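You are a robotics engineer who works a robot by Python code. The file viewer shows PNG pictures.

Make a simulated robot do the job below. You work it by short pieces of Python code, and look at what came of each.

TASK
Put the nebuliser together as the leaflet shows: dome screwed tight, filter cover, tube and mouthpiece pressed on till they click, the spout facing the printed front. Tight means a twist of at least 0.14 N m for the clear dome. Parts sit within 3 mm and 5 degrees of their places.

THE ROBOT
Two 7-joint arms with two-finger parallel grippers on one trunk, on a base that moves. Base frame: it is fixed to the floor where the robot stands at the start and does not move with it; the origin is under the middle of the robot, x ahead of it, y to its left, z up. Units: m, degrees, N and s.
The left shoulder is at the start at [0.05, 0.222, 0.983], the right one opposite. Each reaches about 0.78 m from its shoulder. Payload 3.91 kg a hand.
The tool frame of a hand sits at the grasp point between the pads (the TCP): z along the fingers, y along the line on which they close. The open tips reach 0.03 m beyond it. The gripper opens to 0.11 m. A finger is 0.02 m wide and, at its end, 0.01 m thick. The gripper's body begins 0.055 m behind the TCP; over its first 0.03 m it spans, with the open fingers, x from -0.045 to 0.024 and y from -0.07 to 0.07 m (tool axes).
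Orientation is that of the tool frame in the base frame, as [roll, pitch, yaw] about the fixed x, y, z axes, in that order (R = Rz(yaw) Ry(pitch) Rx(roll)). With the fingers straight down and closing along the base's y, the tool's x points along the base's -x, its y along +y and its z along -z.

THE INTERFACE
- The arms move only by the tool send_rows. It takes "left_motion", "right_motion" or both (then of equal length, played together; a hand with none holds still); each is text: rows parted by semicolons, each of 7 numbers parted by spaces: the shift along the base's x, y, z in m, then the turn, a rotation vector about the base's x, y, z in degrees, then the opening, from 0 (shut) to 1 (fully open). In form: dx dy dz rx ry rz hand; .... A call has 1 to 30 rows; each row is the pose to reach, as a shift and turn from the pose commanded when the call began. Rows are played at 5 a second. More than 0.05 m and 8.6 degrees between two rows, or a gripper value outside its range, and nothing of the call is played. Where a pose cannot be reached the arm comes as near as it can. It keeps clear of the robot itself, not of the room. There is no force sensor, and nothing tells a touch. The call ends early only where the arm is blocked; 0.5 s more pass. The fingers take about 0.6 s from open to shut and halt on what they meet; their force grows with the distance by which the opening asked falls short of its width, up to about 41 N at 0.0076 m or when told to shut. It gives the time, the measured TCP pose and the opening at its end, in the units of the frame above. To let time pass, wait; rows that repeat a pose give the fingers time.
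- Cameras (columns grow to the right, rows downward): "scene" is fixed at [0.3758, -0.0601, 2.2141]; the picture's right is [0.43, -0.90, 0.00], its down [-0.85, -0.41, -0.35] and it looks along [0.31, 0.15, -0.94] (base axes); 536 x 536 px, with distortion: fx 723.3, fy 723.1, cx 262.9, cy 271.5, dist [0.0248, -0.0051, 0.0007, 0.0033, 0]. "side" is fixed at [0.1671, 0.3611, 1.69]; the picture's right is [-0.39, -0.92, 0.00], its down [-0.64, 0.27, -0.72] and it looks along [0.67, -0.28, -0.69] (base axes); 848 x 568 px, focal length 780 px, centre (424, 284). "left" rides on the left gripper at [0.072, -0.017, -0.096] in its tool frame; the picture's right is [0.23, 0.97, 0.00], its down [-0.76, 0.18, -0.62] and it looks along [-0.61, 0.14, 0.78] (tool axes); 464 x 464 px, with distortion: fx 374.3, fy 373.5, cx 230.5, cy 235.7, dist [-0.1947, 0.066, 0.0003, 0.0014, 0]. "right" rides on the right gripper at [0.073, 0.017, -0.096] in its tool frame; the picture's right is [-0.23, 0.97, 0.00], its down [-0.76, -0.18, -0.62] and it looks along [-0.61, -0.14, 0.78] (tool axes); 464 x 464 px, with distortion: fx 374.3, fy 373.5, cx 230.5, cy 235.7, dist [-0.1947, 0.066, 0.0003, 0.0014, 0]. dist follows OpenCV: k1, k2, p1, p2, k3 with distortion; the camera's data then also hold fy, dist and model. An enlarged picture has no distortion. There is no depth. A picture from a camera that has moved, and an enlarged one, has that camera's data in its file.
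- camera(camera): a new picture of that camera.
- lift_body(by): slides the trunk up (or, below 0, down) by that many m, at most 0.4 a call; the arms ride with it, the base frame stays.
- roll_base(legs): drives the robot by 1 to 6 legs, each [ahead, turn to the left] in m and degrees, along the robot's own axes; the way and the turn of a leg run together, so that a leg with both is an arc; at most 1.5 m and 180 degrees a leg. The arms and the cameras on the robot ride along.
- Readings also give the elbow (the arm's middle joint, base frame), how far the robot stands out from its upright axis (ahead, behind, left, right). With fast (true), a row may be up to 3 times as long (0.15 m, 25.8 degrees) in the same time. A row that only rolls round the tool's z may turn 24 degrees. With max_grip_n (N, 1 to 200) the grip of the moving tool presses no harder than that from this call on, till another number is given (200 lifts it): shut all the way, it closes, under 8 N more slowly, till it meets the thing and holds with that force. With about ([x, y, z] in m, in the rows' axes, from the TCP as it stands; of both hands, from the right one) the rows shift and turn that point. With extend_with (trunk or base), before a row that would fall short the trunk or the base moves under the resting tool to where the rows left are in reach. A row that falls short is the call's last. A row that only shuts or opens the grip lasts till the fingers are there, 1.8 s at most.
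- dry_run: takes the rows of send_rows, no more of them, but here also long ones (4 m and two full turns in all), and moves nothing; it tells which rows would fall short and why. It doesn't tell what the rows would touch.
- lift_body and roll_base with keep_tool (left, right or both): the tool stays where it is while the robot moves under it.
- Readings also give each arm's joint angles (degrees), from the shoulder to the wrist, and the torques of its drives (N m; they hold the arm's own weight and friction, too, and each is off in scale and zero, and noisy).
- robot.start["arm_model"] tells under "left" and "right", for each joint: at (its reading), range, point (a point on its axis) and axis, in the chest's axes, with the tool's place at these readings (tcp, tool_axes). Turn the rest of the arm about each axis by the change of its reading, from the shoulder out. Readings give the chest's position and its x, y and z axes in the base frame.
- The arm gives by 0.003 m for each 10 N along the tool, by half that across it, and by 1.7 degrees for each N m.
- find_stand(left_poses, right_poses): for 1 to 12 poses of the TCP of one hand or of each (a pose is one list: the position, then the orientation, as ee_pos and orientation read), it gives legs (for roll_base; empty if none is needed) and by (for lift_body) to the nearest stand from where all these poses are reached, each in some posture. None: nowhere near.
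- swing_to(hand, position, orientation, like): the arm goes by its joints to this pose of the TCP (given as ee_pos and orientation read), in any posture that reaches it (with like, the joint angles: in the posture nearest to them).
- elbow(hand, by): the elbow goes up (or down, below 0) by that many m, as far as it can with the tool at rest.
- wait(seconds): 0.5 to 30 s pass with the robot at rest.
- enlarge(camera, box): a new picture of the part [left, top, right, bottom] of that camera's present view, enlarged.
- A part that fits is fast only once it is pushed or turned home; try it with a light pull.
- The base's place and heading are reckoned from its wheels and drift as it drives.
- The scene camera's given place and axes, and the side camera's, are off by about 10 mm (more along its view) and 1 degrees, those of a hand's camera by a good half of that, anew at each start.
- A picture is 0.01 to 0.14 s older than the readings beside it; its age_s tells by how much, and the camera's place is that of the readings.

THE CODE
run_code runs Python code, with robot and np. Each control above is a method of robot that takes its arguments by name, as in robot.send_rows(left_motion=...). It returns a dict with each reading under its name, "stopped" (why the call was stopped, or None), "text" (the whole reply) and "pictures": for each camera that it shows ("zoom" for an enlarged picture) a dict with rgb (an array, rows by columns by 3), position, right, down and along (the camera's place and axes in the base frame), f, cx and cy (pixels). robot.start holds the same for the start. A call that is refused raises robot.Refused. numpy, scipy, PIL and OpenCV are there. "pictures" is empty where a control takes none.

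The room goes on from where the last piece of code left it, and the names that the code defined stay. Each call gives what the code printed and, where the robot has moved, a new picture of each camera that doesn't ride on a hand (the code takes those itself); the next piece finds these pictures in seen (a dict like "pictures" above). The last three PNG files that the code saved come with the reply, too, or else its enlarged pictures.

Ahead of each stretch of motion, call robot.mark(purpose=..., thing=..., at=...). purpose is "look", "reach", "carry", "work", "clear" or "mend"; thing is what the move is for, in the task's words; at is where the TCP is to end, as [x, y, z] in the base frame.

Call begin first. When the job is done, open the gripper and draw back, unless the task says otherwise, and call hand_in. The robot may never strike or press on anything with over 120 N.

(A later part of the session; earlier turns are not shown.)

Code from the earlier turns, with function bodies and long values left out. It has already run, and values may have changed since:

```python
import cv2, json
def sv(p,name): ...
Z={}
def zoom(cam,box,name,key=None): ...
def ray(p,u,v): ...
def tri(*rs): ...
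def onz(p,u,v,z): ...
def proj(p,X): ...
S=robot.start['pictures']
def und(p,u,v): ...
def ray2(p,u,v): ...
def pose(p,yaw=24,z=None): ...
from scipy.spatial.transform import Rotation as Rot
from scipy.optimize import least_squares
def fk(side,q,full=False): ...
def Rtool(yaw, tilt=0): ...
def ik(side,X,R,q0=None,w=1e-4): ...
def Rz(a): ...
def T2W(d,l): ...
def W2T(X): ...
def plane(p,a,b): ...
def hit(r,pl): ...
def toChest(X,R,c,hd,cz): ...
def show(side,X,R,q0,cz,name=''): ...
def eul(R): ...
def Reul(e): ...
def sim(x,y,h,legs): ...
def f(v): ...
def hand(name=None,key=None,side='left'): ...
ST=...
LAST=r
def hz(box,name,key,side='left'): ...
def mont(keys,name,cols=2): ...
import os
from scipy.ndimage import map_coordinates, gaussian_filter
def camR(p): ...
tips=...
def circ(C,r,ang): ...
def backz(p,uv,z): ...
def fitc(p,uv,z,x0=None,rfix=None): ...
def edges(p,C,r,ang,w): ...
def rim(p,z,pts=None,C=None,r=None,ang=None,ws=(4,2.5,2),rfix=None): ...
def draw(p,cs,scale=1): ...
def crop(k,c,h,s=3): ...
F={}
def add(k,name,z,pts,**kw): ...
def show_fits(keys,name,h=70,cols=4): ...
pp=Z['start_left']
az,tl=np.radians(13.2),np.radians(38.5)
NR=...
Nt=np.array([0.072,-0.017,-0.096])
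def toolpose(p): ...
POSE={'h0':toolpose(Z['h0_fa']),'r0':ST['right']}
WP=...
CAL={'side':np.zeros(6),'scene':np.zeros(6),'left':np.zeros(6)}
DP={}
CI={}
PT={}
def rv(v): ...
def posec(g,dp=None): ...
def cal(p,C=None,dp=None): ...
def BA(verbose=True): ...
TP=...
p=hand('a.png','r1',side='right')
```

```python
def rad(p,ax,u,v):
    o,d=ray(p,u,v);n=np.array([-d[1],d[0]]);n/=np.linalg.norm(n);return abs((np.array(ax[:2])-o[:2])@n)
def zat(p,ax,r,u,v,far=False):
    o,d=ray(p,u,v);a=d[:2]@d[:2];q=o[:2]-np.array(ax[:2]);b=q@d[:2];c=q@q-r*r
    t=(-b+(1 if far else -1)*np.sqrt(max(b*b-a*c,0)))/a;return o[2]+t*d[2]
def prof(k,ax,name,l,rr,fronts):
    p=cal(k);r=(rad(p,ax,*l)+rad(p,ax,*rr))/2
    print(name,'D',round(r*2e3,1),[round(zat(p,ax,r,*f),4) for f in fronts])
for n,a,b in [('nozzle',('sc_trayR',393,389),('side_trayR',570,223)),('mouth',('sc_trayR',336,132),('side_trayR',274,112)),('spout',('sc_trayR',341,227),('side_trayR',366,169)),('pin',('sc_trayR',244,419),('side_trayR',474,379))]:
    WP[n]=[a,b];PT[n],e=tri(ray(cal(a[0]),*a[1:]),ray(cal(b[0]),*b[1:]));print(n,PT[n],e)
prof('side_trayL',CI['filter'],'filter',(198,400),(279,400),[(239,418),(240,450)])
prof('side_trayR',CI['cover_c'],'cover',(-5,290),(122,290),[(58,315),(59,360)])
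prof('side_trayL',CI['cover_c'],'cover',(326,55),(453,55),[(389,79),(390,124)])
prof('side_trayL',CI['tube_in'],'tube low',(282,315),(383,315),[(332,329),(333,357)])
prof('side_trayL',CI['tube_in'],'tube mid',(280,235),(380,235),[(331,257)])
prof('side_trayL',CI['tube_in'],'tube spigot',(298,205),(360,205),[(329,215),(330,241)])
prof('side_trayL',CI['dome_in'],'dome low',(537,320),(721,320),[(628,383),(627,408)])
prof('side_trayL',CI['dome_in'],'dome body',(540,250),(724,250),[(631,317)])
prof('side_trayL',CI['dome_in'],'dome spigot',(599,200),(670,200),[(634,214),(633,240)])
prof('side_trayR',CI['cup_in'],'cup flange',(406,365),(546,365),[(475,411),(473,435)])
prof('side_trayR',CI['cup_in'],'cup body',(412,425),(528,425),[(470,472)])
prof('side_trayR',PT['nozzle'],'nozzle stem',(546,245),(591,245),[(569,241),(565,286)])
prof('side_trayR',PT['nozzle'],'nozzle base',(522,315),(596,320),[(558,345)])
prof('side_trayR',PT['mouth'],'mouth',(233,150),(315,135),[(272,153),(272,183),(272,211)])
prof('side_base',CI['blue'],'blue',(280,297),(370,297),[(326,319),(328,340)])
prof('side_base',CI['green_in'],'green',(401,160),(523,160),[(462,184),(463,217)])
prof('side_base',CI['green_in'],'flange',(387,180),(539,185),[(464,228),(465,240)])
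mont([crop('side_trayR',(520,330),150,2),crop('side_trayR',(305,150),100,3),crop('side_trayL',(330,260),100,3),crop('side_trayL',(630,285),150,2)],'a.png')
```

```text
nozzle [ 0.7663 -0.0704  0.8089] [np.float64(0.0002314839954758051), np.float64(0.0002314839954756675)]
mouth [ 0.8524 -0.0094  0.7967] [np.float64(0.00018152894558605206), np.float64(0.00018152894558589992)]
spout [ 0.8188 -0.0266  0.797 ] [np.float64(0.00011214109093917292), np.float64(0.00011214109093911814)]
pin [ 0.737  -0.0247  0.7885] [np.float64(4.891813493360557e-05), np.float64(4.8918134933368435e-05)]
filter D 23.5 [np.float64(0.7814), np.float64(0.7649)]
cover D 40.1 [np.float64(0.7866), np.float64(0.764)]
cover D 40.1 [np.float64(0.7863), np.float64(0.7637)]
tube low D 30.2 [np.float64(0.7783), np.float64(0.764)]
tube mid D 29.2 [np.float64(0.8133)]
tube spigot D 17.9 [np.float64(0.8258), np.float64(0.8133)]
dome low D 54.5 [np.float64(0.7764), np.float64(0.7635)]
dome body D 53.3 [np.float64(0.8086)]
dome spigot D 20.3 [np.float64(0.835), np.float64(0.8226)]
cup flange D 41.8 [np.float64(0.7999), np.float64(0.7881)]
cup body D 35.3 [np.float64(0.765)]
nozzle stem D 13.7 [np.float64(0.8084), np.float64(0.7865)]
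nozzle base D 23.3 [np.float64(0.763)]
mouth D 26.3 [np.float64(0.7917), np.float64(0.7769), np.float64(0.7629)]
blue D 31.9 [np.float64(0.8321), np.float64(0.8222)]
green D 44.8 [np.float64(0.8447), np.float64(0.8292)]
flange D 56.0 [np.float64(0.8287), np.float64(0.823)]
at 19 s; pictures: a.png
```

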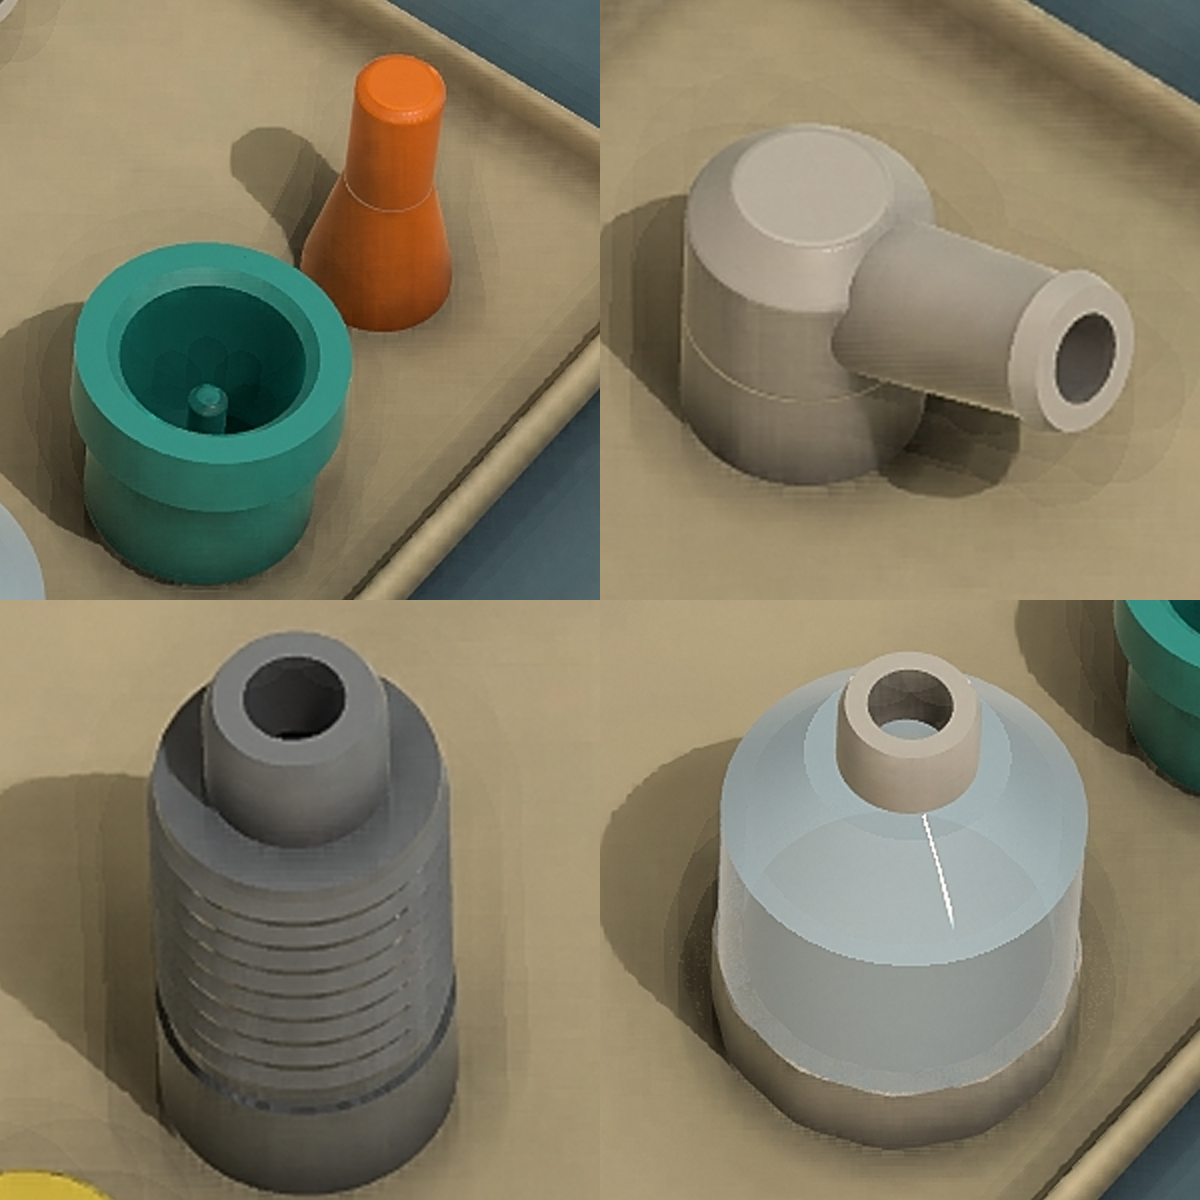

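```python
from scipy.interpolate import PchipInterpolator
from scipy.spatial.transform import Slerp
CMD={'left':[np.array([1.0882,-0.0689,0.9818]),Rtool(57.55),1.0],'right':[ST['right'][0].copy(),ST['right'][1].copy(),1.0]}
HIST=[]
def rowtxt(side,poses):
    X0,R0,_=CMD[side]
    return ';'.join(' '.join('%.5f'%v for v in np.r_[X-X0,np.degrees(Rot.from_matrix(R@R0.T).as_rotvec()),g]) for X,R,g in poses)
def plan(side,wps,R=None,g=None,v=0.04,w=7.5,n=None,gspan=(0,0.8),rspan=(0,1)):
    X0,R0,g0=CMD[side];R=R0 if R is None else R;g=g0 if g is None else g
    W=np.array([X0]+[np.array(x,float) for x in wps]);seg=np.linalg.norm(np.diff(W,axis=0),axis=1)+1e-9
    s=np.r_[0,np.cumsum(seg)]/seg.sum();cur=PchipInterpolator(s,W)
    tt=np.linspace(0,1,200);pp=cur(tt);L=np.r_[0,np.cumsum(np.linalg.norm(np.diff(pp,axis=0),axis=1)+1e-12)]
    dv=Rot.from_matrix(R@R0.T).as_rotvec();ang=np.degrees(np.linalg.norm(dv))/(rspan[1]-rspan[0])
    if n is None: n=int(max(2,np.ceil(max(L[-1]/v,ang/w)*1.35)))
    t=np.linspace(0,1,400);vel=np.clip(np.minimum(t,1-t)/0.25,0,1);u=np.cumsum(vel);u/=u[-1]
    out=[]
    for i in range(1,n+1):
        a=np.interp(i/n,t,u);b=np.clip((a-rspan[0])/(rspan[1]-rspan[0]),0,1);c=np.clip((a-gspan[0])/(gspan[1]-gspan[0]),0,1)
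        out.append((cur(np.interp(a*L[-1],L,tt)),rv(dv*b)@R0,g0+(g-g0)*c))
    return out
def play(side,poses,quiet=False,**kw):
    global LAST
    r=robot.send_rows(**{side+'_motion':rowtxt(side,poses)},**kw);LAST=r
    CMD[side]=[poses[-1][0].copy(),poses[-1][1].copy(),poses[-1][2]]
    X=np.array(r[side+'_ee_pos']);R=Reul(r[side+'_orientation'])
    er=np.degrees(Rot.from_matrix(R@CMD[side][1].T).as_rotvec())
    HIST.append((side,CMD[side][0].copy(),X,er,r))
    extra={k:r[k] for k in r if k not in robot.start and k!='pictures'}
    print('t',r['clock'],'stop',r['stopped'],extra or '','pos',X,'meas-cmd',((X-CMD[side][0])*1e3).round(1),er.round(2),'w',r[side+'_grip_width'])
    if not quiet: print('   q',r[side+'_joint angles'],'tq',r[side+'_joint torques'],'elbow',r[side+'_elbow'],'chest',r['chest position'])
    return r
def go(side,wps,R=None,g=None,force=None,quiet=False,**kw):
    return play(side,plan(side,wps,R,g,**kw),quiet,**({} if force is None else {'max_grip_n':force}))
def grip(side,g,force=None):
    X,R,_=CMD[side];return play(side,[(X,R,g)],**({} if force is None else {'max_grip_n':force}))
def dry(side,poses): print(robot.dry_run(**{side+'_motion':rowtxt(side,poses)})['text'])
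def view(g,items,name='a.png',cols=2,side='left'):
    # items: name -> (point, half size in m)
    p=robot.camera(camera=side)['pictures'][side];p['cam']=side;Z[g]=p
    if side=='left': POSE[g]=toolpose(p);p['pose']=g
    c=cal(p) if side in CAL else p;ks=[]
    for n,(X,h) in items.items():
        uv=proj(c,X);dep=(np.array(X)-c['position'])@c['along']
        xn=(uv-[p['cx'],p['cy']])/p['f'];r2=xn@xn;uv=xn*(1+p['dist'][0]*r2+p['dist'][1]*r2*r2)*p['f']+[p['cx'],p['cy']]
        hp=max(39,h/dep*p['f']);uv=np.clip(uv,hp,464-hp)
        q=robot.enlarge(camera=side,box=[int(round(a)) for a in (uv[0]-hp,uv[1]-hp,uv[0]+hp,uv[1]+hp)])['pictures']['zoom'];q['cam']=side
        if side=='left': q['pose']=g
        Z[g+'_'+n]=q;ks.append(g+'_'+n)
    if name: mont([g]+ks,name,cols)
    if side=='left': print('cam-derived tool - cmd',((POSE[g][0]-CMD['left'][0])*1e3).round(1),np.degrees(Rot.from_matrix(POSE[g][1]@CMD['left'][1].T).as_rotvec()).round(2))
def fview(cam,key,X,h,name=None):
    p=dict(S[cam]);p['cam']=cam;c=cal(p);uv=proj(c,X);dep=(np.array(X)-c['position'])@c['along'];hp=h/dep*p['f'];a=848/568 if cam=='side' else 1
    q=robot.enlarge(camera=cam,box=[int(round(t)) for t in (uv[0]-hp*a,uv[1]-hp,uv[0]+hp*a,uv[1]+hp)])['pictures']['zoom'];q['cam']=cam;Z[key]=q
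    if name: sv(q,name)
    return q
YW=114
f=CI['filter'][:3]
tgt=np.array([f[0],f[1],0.86])
ps=plan('left',[[0.85,0.07,0.95],tgt],Rtool(YW),0.045/0.11);print(len(ps));dry('left',ps)
robot.mark(purpose='reach',thing='filter',at=[f[0],f[1],0.803])
play('left',ps)
view('h1',{'filter':(f,0.025),'tube':(CI['tube_in'][:3],0.02)},'a.png',3)
fview('side','s_h1',[f[0],f[1],0.81],0.07,'b.png')
```

```text
16
every row is in reach
t 22.3 stop None {"left joints allow a turn about the tool's z of": [210.0, -130.0]} pos [0.7262 0.1634 0.8605] meas-cmd [-0.2  0.2  0.5] [-0.09 -0.04  0.1 ] w 0.0452
   q [71.7, 75.2, -80.6, 57.1, 90.8, -80.5, 38.0] tq [8.58, 2.38, 3.87, -0.73, 0.01, -0.31, -0.12] elbow [0.6769, -0.1178, 1.0969] chest [1.0287, -0.5076, 1.125]
cam-derived tool - cmd [-1.   0.2  1.1] [-0.05 -0.04  0.1 ]
at 22 s; pictures: scene, side, a.png, b.png
```

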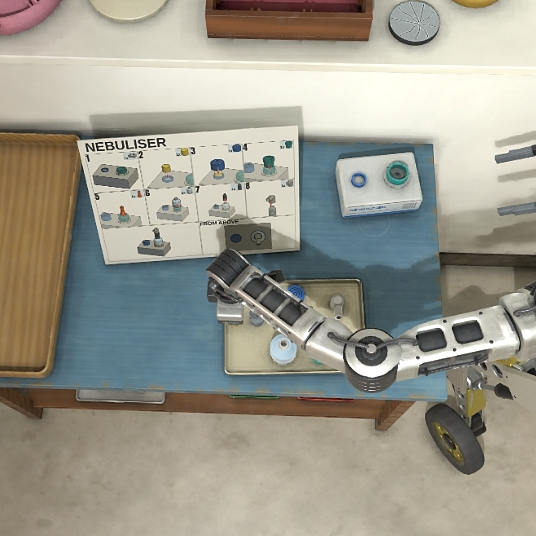

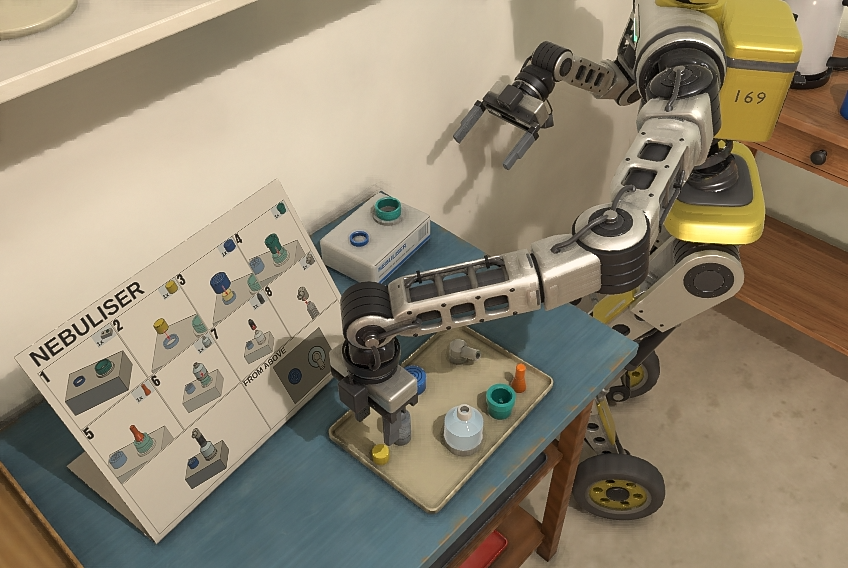

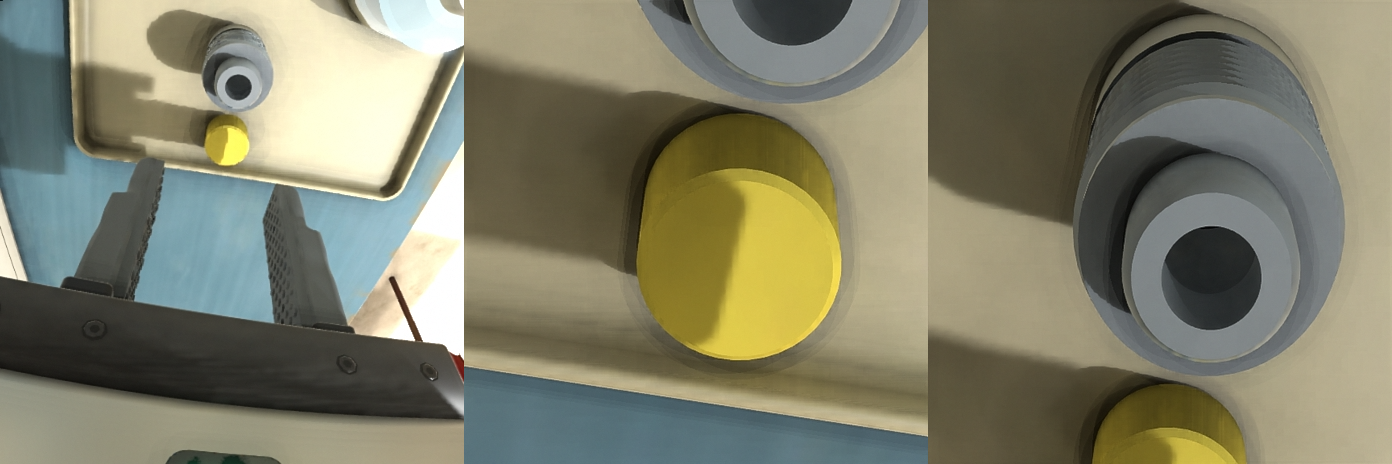

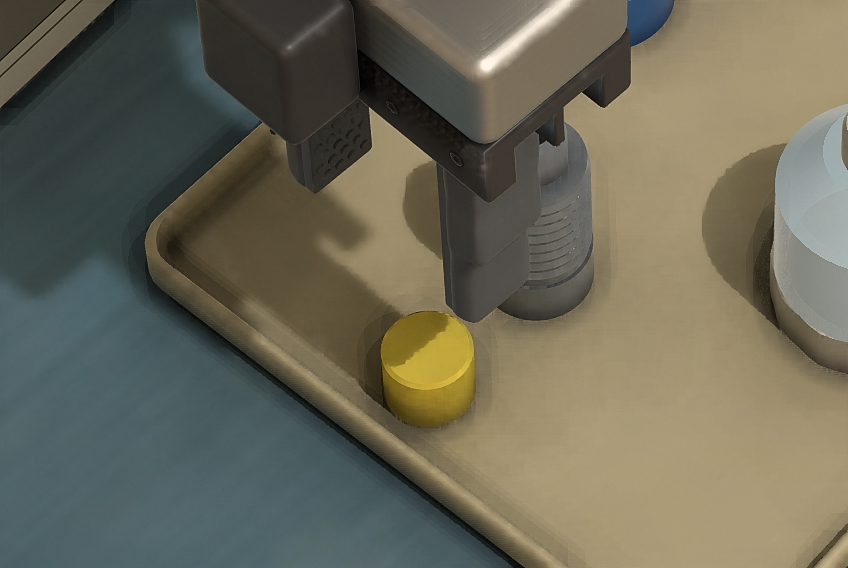

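```python
def addc(k,name,pts=None,z=None,show=True,**kw):
    c=cal(k)
    if pts is None: F[(k,name)]=o=rim(c,None,C=CI[name][:3],r=CI[name][3],**kw)
    else: F[(k,name)]=o=rim(c,CI[name][2] if z is None else z,pts,**kw)
    print(k,name,o['C'],round(o['r']*2000,2),o['n'],round(o['res'],3))
addc('h1_filter','filter',[(173,262),(377,266),(275,168),(275,360)],ws=(3,2))
addc('h1_tube','tube_in',[(233,277),(333,278),(283,226),(283,329)])
for n,b in (('fa',[110,140,190,220]),('fb',[240,165,320,245])):
    q=hz(b,'x.png','h1_'+n);q['pose']='h1'
os.remove('x.png')
mont([crop('h1_fa',(290,170),100,3),crop('h1_fb',(190,180),100,3),crop('h0_fa',(290,220),150,2),crop('h0_fb',(150,160),150,2)],'a.png')
mont([crop('s_h1',(340,160),60,5),crop('s_h1',(480,280),60,5)],'b.png')
show_fits([('h1_filter','filter'),('h1_tube','tube_in')],'c.png')
```

```text
h1_filter filter [0.7206 0.1633 0.7808] 23.55 86 0.027
h1_tube tube_in [0.7436 0.1248 0.8243] 9.94 90 0.012
at 22 s; pictures: a.png, b.png, c.png
```

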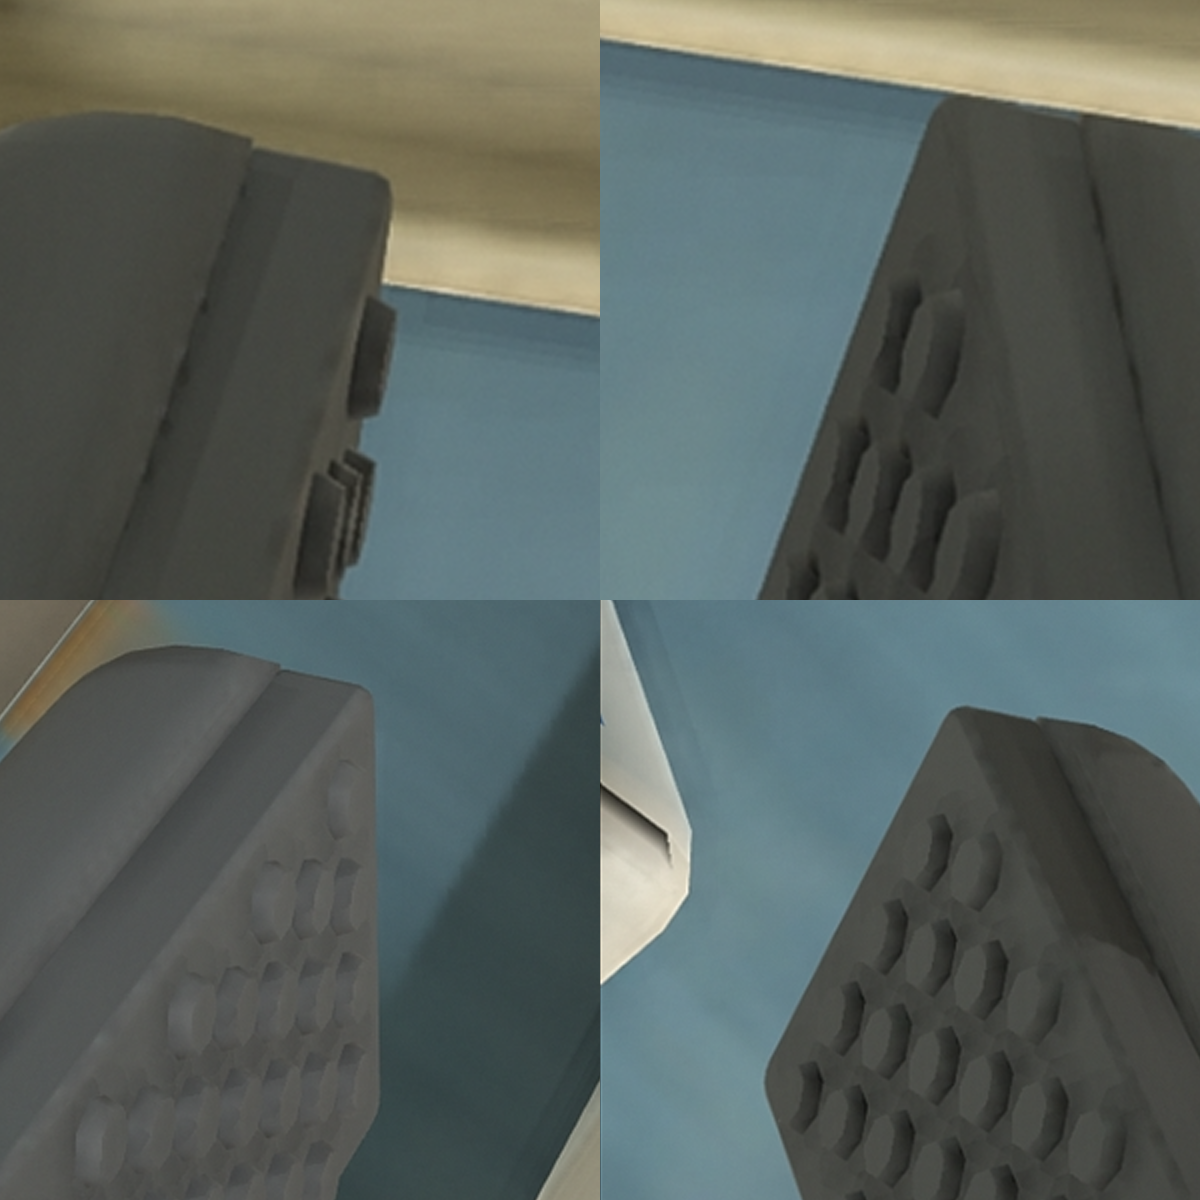

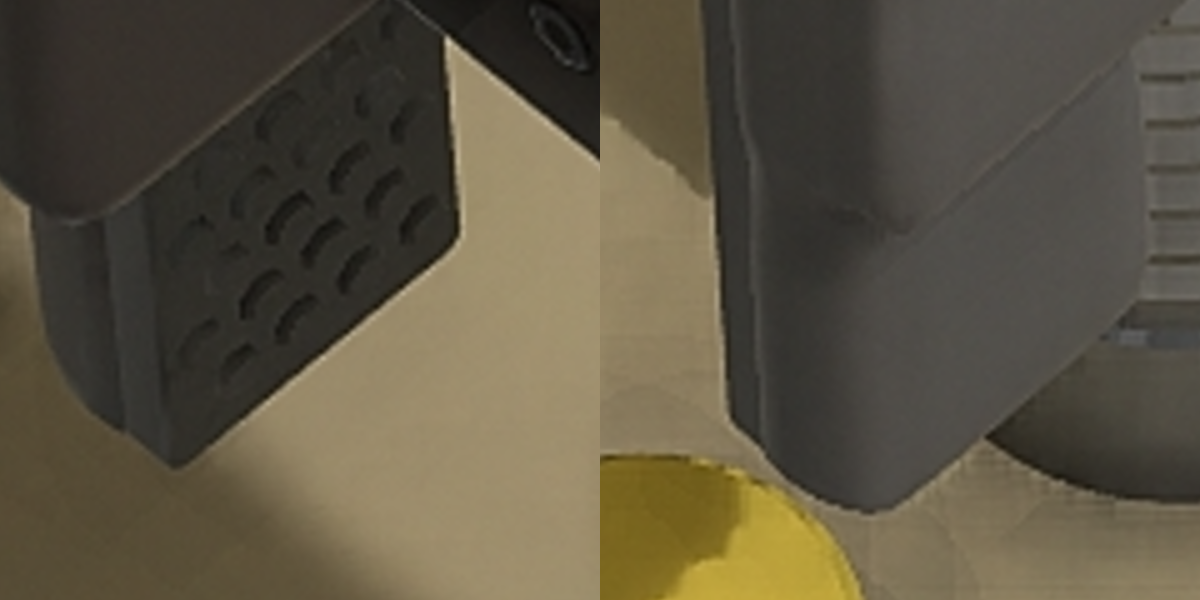

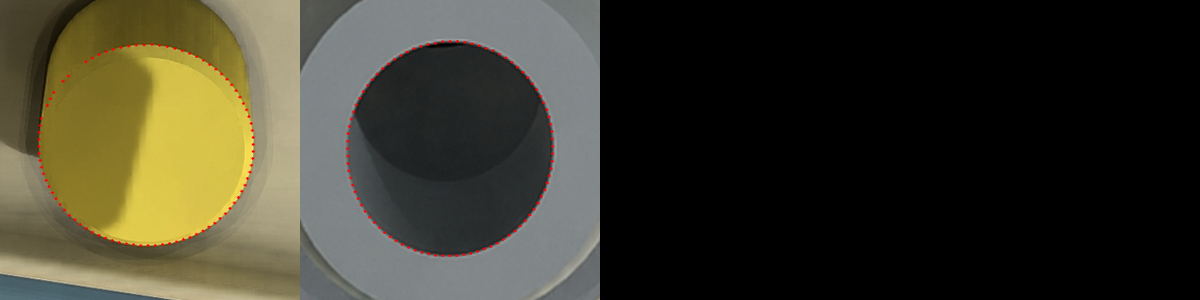

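```python
def pad(sx,sy,w): return [0.0098*sx,sy*(w/2+0.0006),0.03]
TP=[t for t in TP if t[0] in('sc_rf',)]+[('s_fing0',420,520,'h0',[0.009,0.063,0.03],8),('s_fing0',345,514,'h0',[-0.009,0.063,0.03],8),
 ('h0_fa',326.5,114,'h0',pad(1,-1,.1101),2),('h0_fa',330.5,327.5,'h0',pad(-1,-1,.1101),3),('h0_fb',176,61.5,'h0',pad(1,1,.1101),2),('h0_fb',81,251,'h0',pad(-1,1,.1101),3),
 ('h1_fa',320.3,128.7,'h1',pad(1,-1,.0451),2),('h1_fb',203.3,111,'h1',pad(1,1,.0451),2),
 ('s_h1',315.2,194.2,'h1',pad(-1,-1,.0451),1),('s_h1',372.2,148.6,'h1',pad(1,-1,.0451),1),('s_h1',445.6,303.6,'h1',pad(-1,1,.0451),1)]
BA()
```

```text
sc_rf [-0.01, 0.055, 0.03] [-0.  -3.7]
side [-33.  -26.7   7.4] [0.29 0.45 0.59] sd [2.5 3.5 2.9]
scene [-13.6 -34.    0.4] [ 0.5  -0.08  1.07] sd [4.5 6.1 3.4]
left [10.6  3.3 -8.9] [-0.08  0.03 -0.23] sd [0.5 0.5 0.4]
h0 [0.2 0.  0.7] [ 0.   -0.03  0.03]
r0 [-0.6 -0.2 -0.3] [-0.   -0.    0.01]
h1 [ 0.4  0.3 -0.4] [-0.02  0.01  0.02]
blue [1.1061 0.0607 0.8298] D 31.93 sd [0.8 0.6 1.1]
cover_c [0.8241 0.0745 0.7879] D 28.89 sd [0.7 0.6 0.8]
cup_in [ 0.733  -0.0264  0.7985] D 28.27 sd [0.8 0.7 1. ]
dome_in [0.7064 0.0443 0.8354] D 12.29 sd [0.8 0.7 1. ]
filter [0.7214 0.1624 0.7815] D 23.51 sd [0.8 0.8 0.8]
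green_in [ 1.1502 -0.0084  0.845 ] D 36.85 sd [0.8 0.6 1.1]
tube_in [0.7447 0.1243 0.8256] D 9.9 sd [0.7 0.7 0.8]
tl [1.0405 0.0557 0.8173]
tr [ 1.1249 -0.0761  0.8177]
nozzle [ 0.7624 -0.0721  0.8097]
mouth [ 0.8489 -0.0105  0.797 ]
spout [ 0.8152 -0.0278  0.7975]
pin [ 0.7328 -0.0263  0.7892]
at 22 s; pictures: none, as the robot has not moved
```

```python
OFF=np.array([-0.0004,0.0003,0.0005])  # true tool minus my commanded pose
f=CI['filter'][:3]
go('left',[np.array([f[0],f[1],0.8045])-OFF],g=0.036/0.11,v=0.02)
grip('left',0,force=12)
view('h2',{'filter':(f,0.022)},'a.png')
fview('side','s_h2',[f[0],f[1],0.785],0.065,'b.png')
```

```text
t 23.4 stop None {"left joints allow a turn about the tool's z of": [200.0, -130.0]} pos [0.7215 0.1625 0.8039] meas-cmd [-0.3  0.4 -0.1] [-0.14 -0.17  0.1 ] w 0.036
   q [64.0, 71.5, -81.2, 51.3, 93.9, -72.6, 35.0] tq [8.3, 4.69, 3.31, -0.81, -0.04, -0.26, -0.1] elbow [0.6888, -0.1116, 1.0749] chest [1.0287, -0.5075, 1.1251]
t 25.1 stop None {"left joints allow a turn about the tool's z of": [200.0, -130.0]} pos [0.7216 0.1624 0.804 ] meas-cmd [-0.2  0.3  0. ] [-0.14 -0.17  0.1 ] w 0.0226
   q [64.0, 71.5, -81.1, 51.3, 93.9, -72.6, 35.0] tq [8.34, 4.52, 3.24, -1.08, -0.04, -0.23, -0.08] elbow [0.6888, -0.1116, 1.0749] chest [1.0287, -0.5076, 1.125]
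cam-derived tool - cmd [ 0.4  1.  -1.6] [-0.01 -0.1   0.11]
at 25 s; pictures: scene, side, a.png, b.png
```

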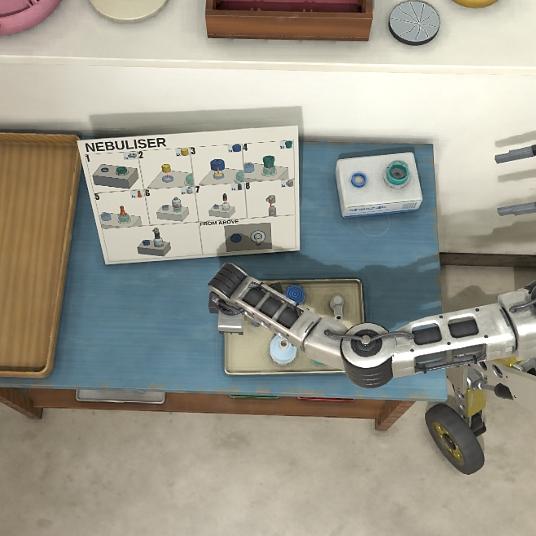

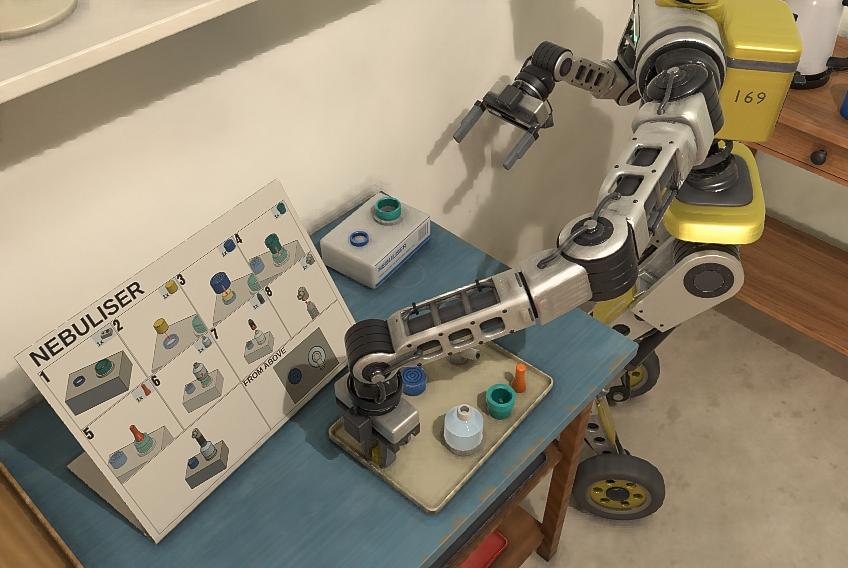

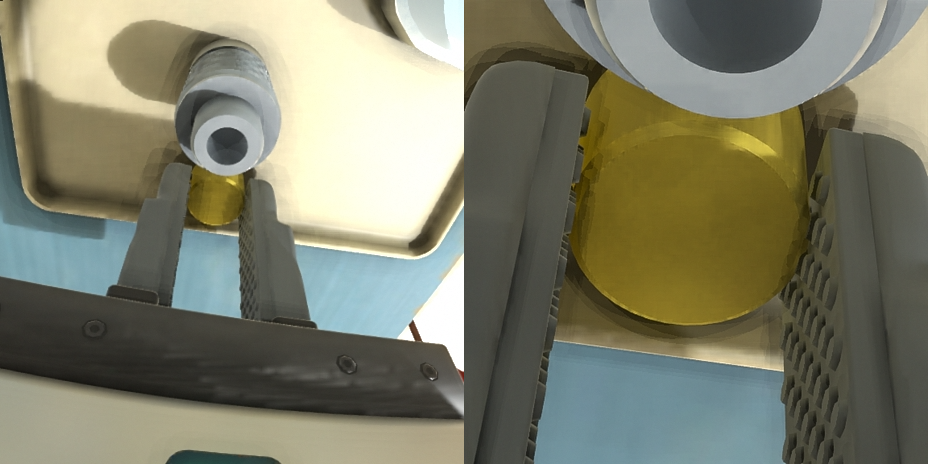

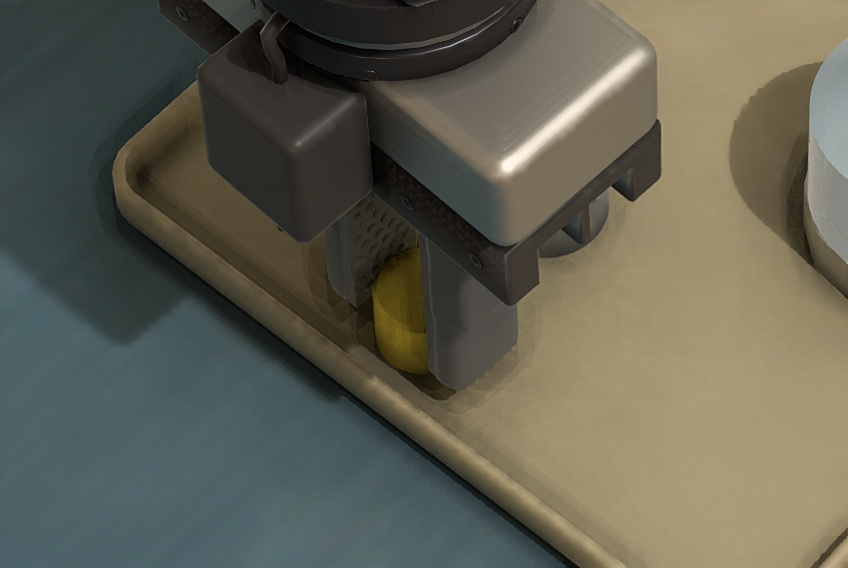

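```python
def rpose(r,side='left'): return np.array(r[side+'_ee_pos']),Reul(r[side+'_orientation'])
POSE['h0']=ST['left'];POSE['h1']=rpose(HIST[0][4]);POSE['h2']=rpose(LAST);DP.clear()
_view=view
def view(g,items,name='a.png',cols=2,side='left'):
    _view(g,items,name,cols,side)
    if side=='left': POSE[g]=rpose(LAST)
b=CI['blue'][:3]
robot.mark(purpose='carry',thing='filter',at=[b[0],b[1],0.862])
go('left',[[0.7225,0.1615,0.87],[0.76,0.135,0.915],[0.93,0.055,0.925],[1.08,0.055,0.91],np.array([b[0],b[1],0.885])-OFF])
view('h3',{'blue':(b+[0,0,0.012],0.03),'green':(CI['green_in'][:3],0.028)},'a.png',3)
fview('side','s_h3',b+[0,0,0.015],0.075,'b.png')
p=hand('c.png','r3',side='right')
```

```text
t 29.2 stop None {"left joints allow a turn about the tool's z of": [260.0, -80.0]} pos [1.1078 0.0607 0.8828] meas-cmd [ 1.3  0.3 -1.7] [-0.14 -0.17  0.1 ] w 0.0226
   q [80.2, 40.8, -83.3, 79.7, 82.8, -88.8, 95.0] tq [13.56, 0.04, 4.33, 0.72, -0.08, -0.1, -0.06] elbow [0.8429, -0.0477, 1.083] chest [1.0293, -0.5073, 1.1206]
cam-derived tool - cmd [ 0.1  0.4 -0.8] [-0.07 -0.06  0.04]
at 29 s; pictures: scene, side, a.png, b.png, c.png
```

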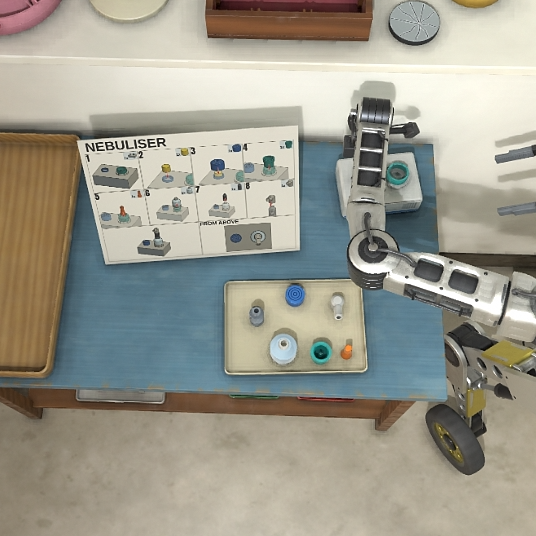

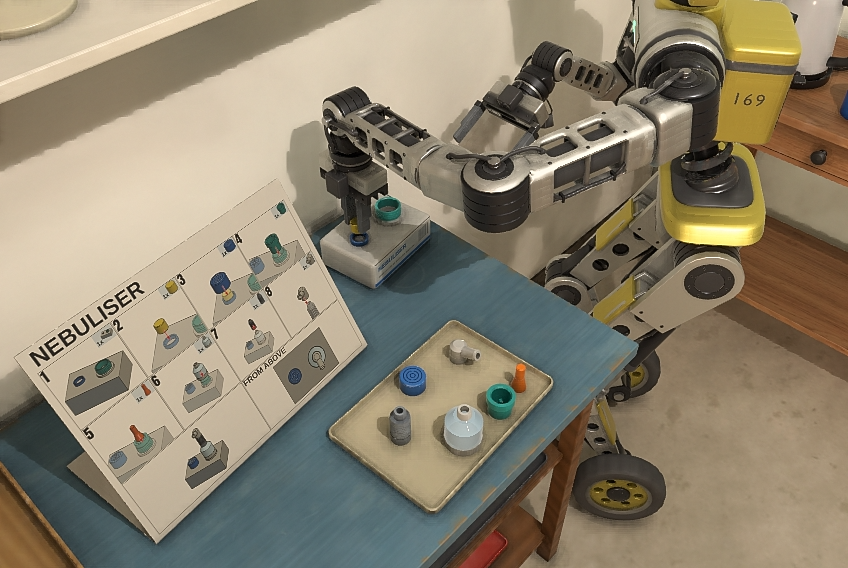

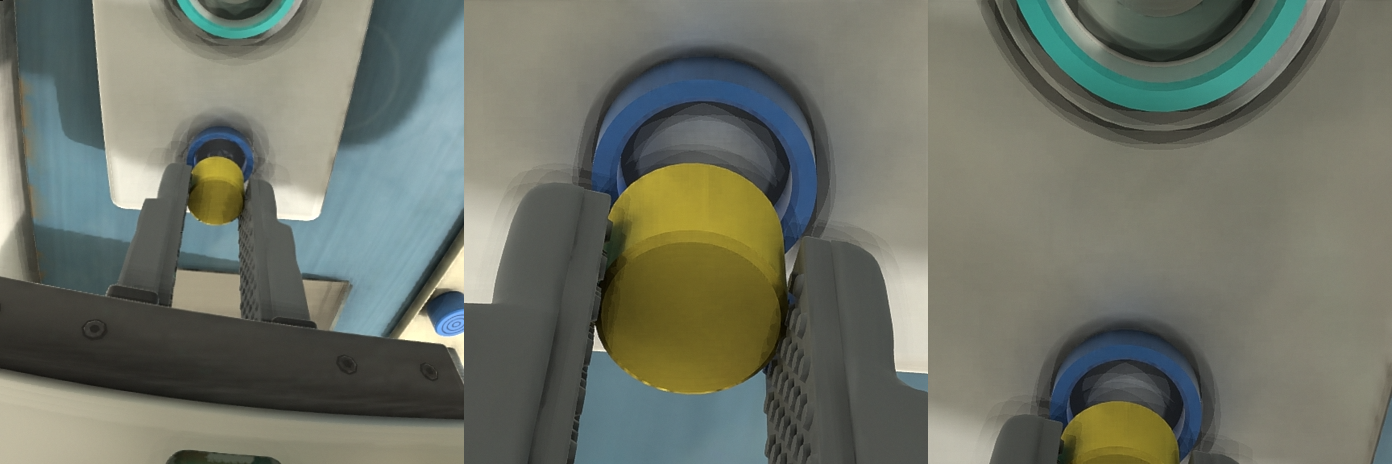

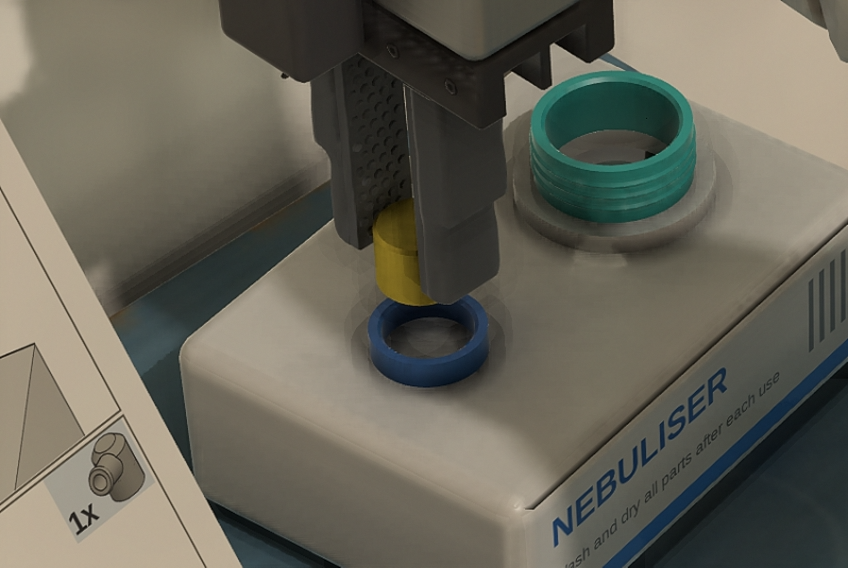

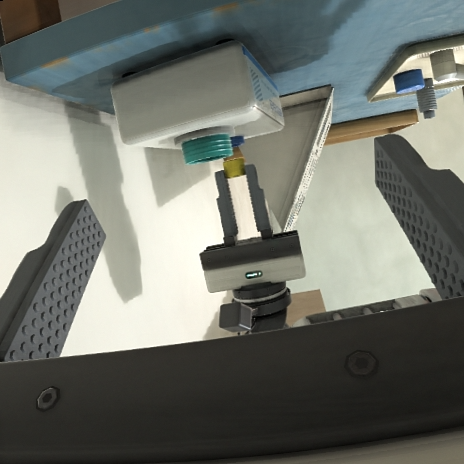

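```python
def arc(k,pts,z,r=None,ws=(3,2,1.5),step=3.):
    c=cal(k);pts=np.array(pts,float);C,r0,_=fitc(c,pts,z,rfix=None)
    X=backz(c,pts,z);a=np.degrees(np.unwrap(np.arctan2(X[:,1]-C[1],X[:,0]-C[0])))
    o=rim(c,z,C=C,r=r0,ang=np.arange(a.min(),a.max(),step),ws=ws);o['k']=k
    return o
def solve3(arcs,r=None,z=None,name=''):
    cs=[cal(a['k']) for a in arcs];x0=np.r_[arcs[0]['C'],arcs[0]['r']]
    def f(v):
        rr=v[3] if r is None else r;zz=v[2] if z is None else z
        return np.concatenate([(np.hypot(*(backz(c,a['uv'],zz)[:,:2]-v[:2]).T)-rr)*1e3 for c,a in zip(cs,arcs)])
    s=least_squares(f,x0,x_scale=1e-3,loss='soft_l1',f_scale=0.1);v=s.x
    if r is not None: v[3]=r
    if z is not None: v[2]=z
    print(name,(v[:3]*1e3).round(1),'D',round(v[3]*2e3,2),'rms',round(float(np.std(s.fun)),3));return v
def showarcs(arcs,name='a.png',cols=4):
    ims=[]
    for c in arcs:
        m=(c['uv'].max(0)+c['uv'].min(0))/2;hh=max(np.ptp(c['uv'],axis=0))*0.75;s=175/hh
        im=crop(c['k'],m,hh,s)
        for u,v in c['uv']: cv2.circle(im,(int(((u-m[0]+hh)*s-.5)*16),int(((v-m[1]+hh)*s-.5)*16)),12,(255,0,0),-1,cv2.LINE_AA,4)
        ims.append(im)
    mont(ims,name,cols)
a1=arc('h3_blue',[(129,185),(160,112),(240,79),(320,111),(354,185),(335,240)],0.83)
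a2=arc('s_h3',[(380,305),(368,329),(395,357),(430,363),(470,352),(489,325),(475,299)],0.83)
a3=arc('h3_blue',[(147,212),(180,177),(228,163),(280,178),(315,218)],0.843)
a4=arc('s_h3',[(377,283),(390,298),(415,305),(432,303)],0.843)
a5=arc('h3_blue',[(143,285),(175,246),(230,230),(285,248),(320,300),(310,352),(235,393),(160,365)],0.86)
a6=arc('h3_green',[(95,10),(140,78),(235,111),(330,78),(378,10)],0.846)
a7=arc('s_h3',[(546,121),(560,95),(612,81),(664,96),(679,122),(655,153),(612,161),(565,150)],0.845)
showarcs([a1,a2,a3,a4,a5,a6,a7])
F[('h3_blue','blue')]=a1;F[('s_h3','blue')]=a2;F[('s_h3','green_in')]=a7
TP+=[('s_h3',360,249,'h3',pad(-1,-1,.0226),1.5)]
addc('h2','tube_in') if False else None
BA()
rg=solve3([a1,a2],name='ring');fb=solve3([a3,a4],r=0.01175,name='filter bottom');ft=solve3([a5],r=0.01175,name='filter top')
print(posec('h3')[0])
```

```text
sc_base green_in max mm 0.33
sc_rf [-0.01, 0.055, 0.03] [-0.6 -3.2]
side [-33.1 -25.5   6.3] [0.19 0.42 0.59] sd [2.2 3.1 2.6]
scene [-15.8 -30.2  -0.2] [ 0.34 -0.19  1.04] sd [4.3 5.6 3.3]
left [10.2  3.6 -9.2] [-0.02  0.22 -0.16] sd [0.5 0.5 0.4]
h0 [ 0.2 -0.2 -0.5] [-0.01 -0.02 -0.  ]
r0 [-0.2 -0.5 -0. ] [ 0.   -0.01  0.  ]
h1 [ 0.2  0.1 -0.7] [-0.02  0.01  0.02]
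h2 [ 0.  0. -0.] [0. 0. 0.]
h3 [-0.1  0.7  1.4] [ 0.01  0.   -0.  ]
blue [1.1071 0.0603 0.8291] D 31.96 sd [0.5 0.5 0.8]
cover_c [0.8249 0.0741 0.7871] D 28.91 sd [0.6 0.6 0.7]
cup_in [ 0.7336 -0.0268  0.7979] D 28.29 sd [0.7 0.7 1. ]
dome_in [0.7069 0.0441 0.8348] D 12.29 sd [0.8 0.7 1. ]
filter [0.7221 0.1621 0.7805] D 23.51 sd [0.7 0.7 0.8]
green_in [ 1.1514 -0.0087  0.8443] D 36.9 sd [0.6 0.5 0.8]
tube_in [0.7453 0.124  0.8248] D 9.9 sd [0.7 0.7 0.8]
tl [1.0415 0.0554 0.8166]
tr [ 1.1261 -0.0766  0.8171]
nozzle [ 0.763  -0.0724  0.8093]
mouth [ 0.8497 -0.0108  0.7964]
spout [ 0.8159 -0.0282  0.7969]
pin [ 0.7334 -0.0266  0.7887]
ring [1107.2   60.3  829.2] D 31.96 rms 0.036
filter bottom [1108.    60.8  845.6] D 23.5 rms 0.054
filter top [1107.8   60.8  862.8] D 23.5 rms 0.047
[1.1077 0.0614 0.8842]
at 29 s; pictures: a.png
```

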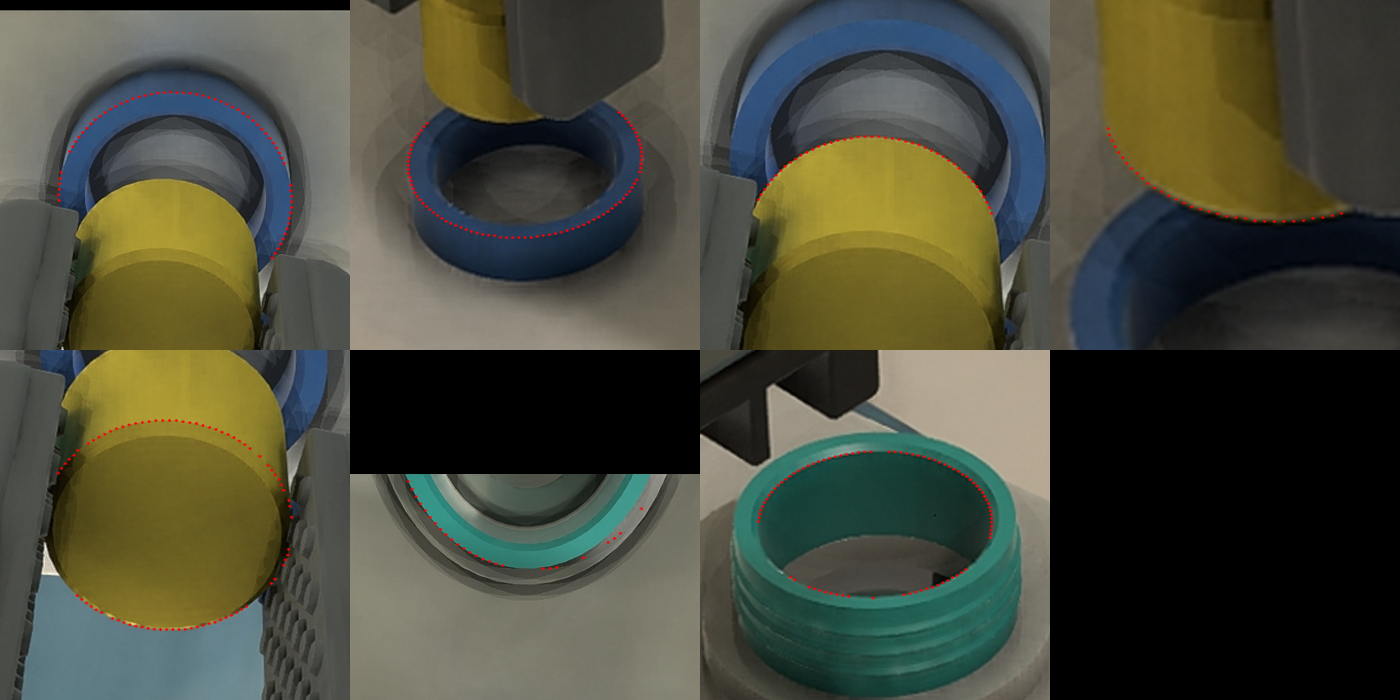

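```python
X=CMD['left'][0].copy();dxy=np.r_[rg[:2]-(fb[:2]+ft[:2])/2,0]
go('left',[X+dxy+[0,0,-0.008],X+dxy+[0,0,-0.024]],n=6)
view('h4',{'blue':(b+[0,0,0.004],0.028)},'a.png',2)
fview('side','s_h4',b+[0,0,0.015],0.07,'b.png')
```

```text
t 30.6 stop None {"left joints allow a turn about the tool's z of": [260.0, -80.0]} pos [1.107  0.0614 0.8604] meas-cmd [ 1.2  1.5 -0.1] [-0.14 -0.17  0.1 ] w 0.0226
   q [78.6, 40.8, -85.3, 79.2, 82.2, -85.5, 94.9] tq [13.47, -0.72, 4.27, 0.47, -0.09, -0.16, 0.0] elbow [0.8417, -0.0511, 1.0767] chest [1.0293, -0.5073, 1.121]
cam-derived tool - cmd [-0.4  1.6 -0.4] [-0.11 -0.08  0.07]
at 31 s; pictures: scene, side, a.png, b.png
```

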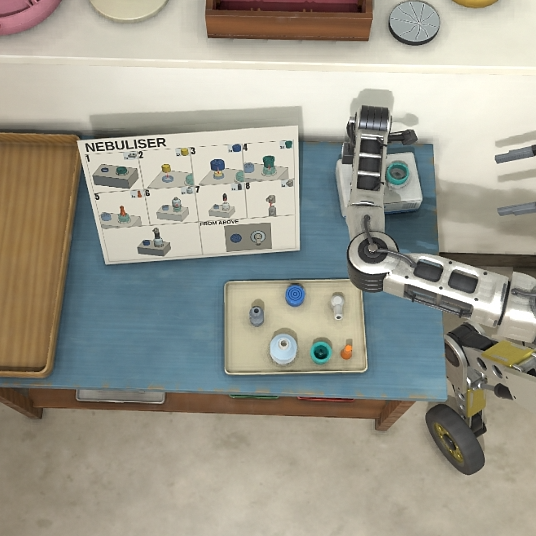

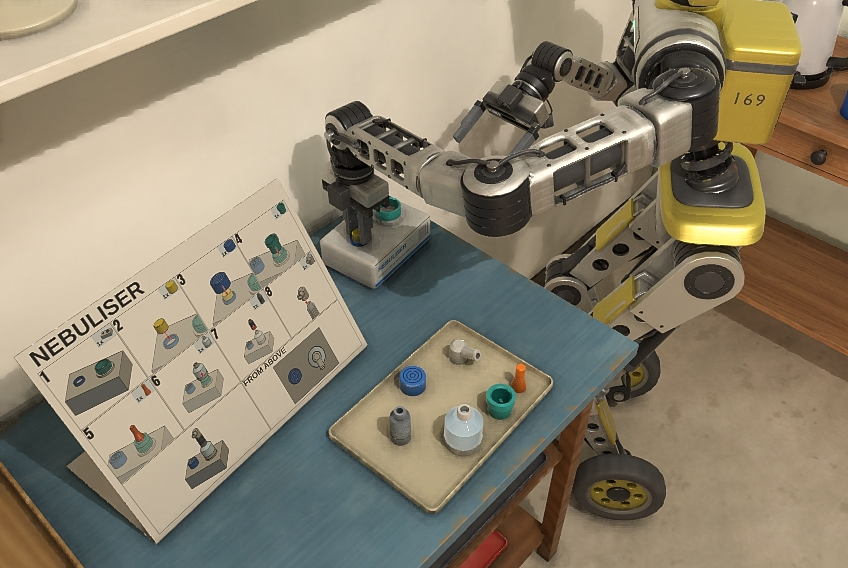

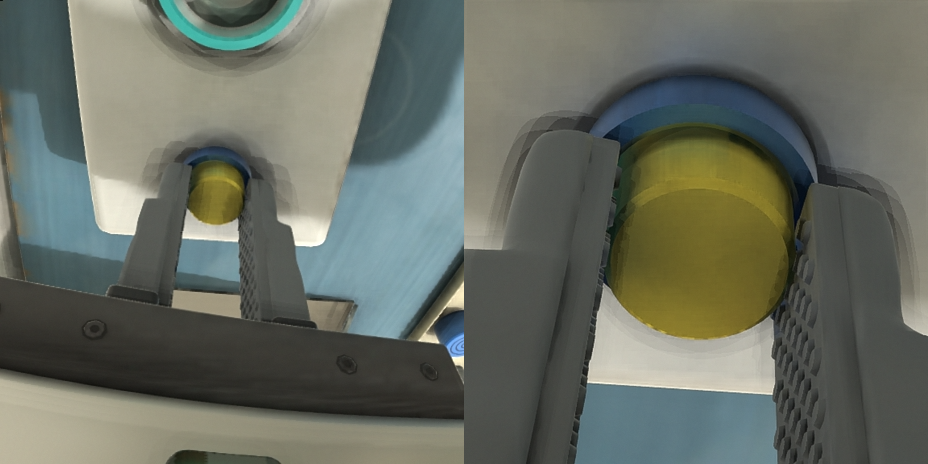

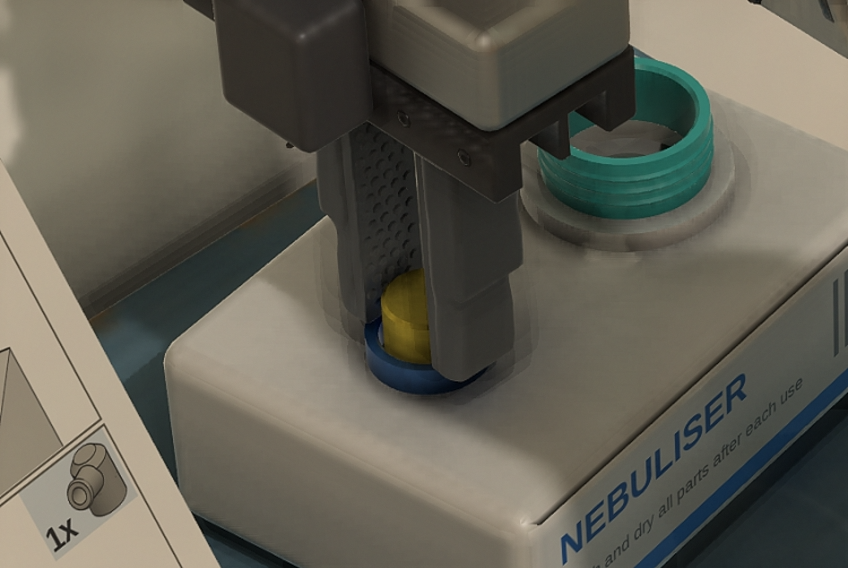

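```python
X=CMD['left'][0].copy();R=CMD['left'][1]
robot.mark(purpose='clear',thing='filter',at=(X+[0,0,0.04]).tolist())
grip('left',0.036/0.11,force=200)
c=CI['cover_c'][:3];OFF=np.array([0.0,0.0005,0.0])
robot.mark(purpose='reach',thing='filter cover',at=[c[0],c[1],0.80])
go('left',[X+[0,0,0.025],[1.07,0.052,0.905],[0.93,0.04,0.895],[0.845,0.068,0.87],np.array([c[0],c[1],0.845])-OFF],Rtool(33),0.058/0.11,rspan=(0.1,0.92),gspan=(0.1,0.7))
view('h5',{'cover':(c,0.028),'dome':(CI['dome_in'][:3],0.02)},'a.png',3)
fview('side','s_h5',b+[0,0,0.005],0.06,'b.png')
```

```text
t 31.1 stop None {"left joints allow a turn about the tool's z of": [260.0, -80.0]} pos [1.1071 0.0613 0.8603] meas-cmd [ 1.3  1.4 -0.2] [-0.14 -0.17  0.1 ] w 0.0355
   q [78.6, 40.8, -85.3, 79.3, 82.2, -85.5, 94.9] tq [13.85, -0.08, 4.17, 0.33, -0.05, -0.19, -0.07] elbow [0.8417, -0.0511, 1.0767] chest [1.0294, -0.5073, 1.121]
t 35.3 stop None {"left joints allow a turn about the tool's z of": [150.0, -180.0]} pos [0.8247 0.0735 0.845 ] meas-cmd [-0.2 -0.1  0. ] [-0.28  0.06  0.2 ] w 0.0575
   q [69.5, 82.8, -83.6, 93.3, 86.8, -76.3, -13.8] tq [6.81, 2.48, 4.13, -0.12, -0.08, -0.27, -0.07] elbow [0.6473, -0.1429, 1.1056] chest [1.0283, -0.507, 1.1239]
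cam-derived tool - cmd [-0.3  0.6  0. ] [-0.15 -0.08  0.09]
at 35 s; pictures: scene, side, a.png, b.png
```

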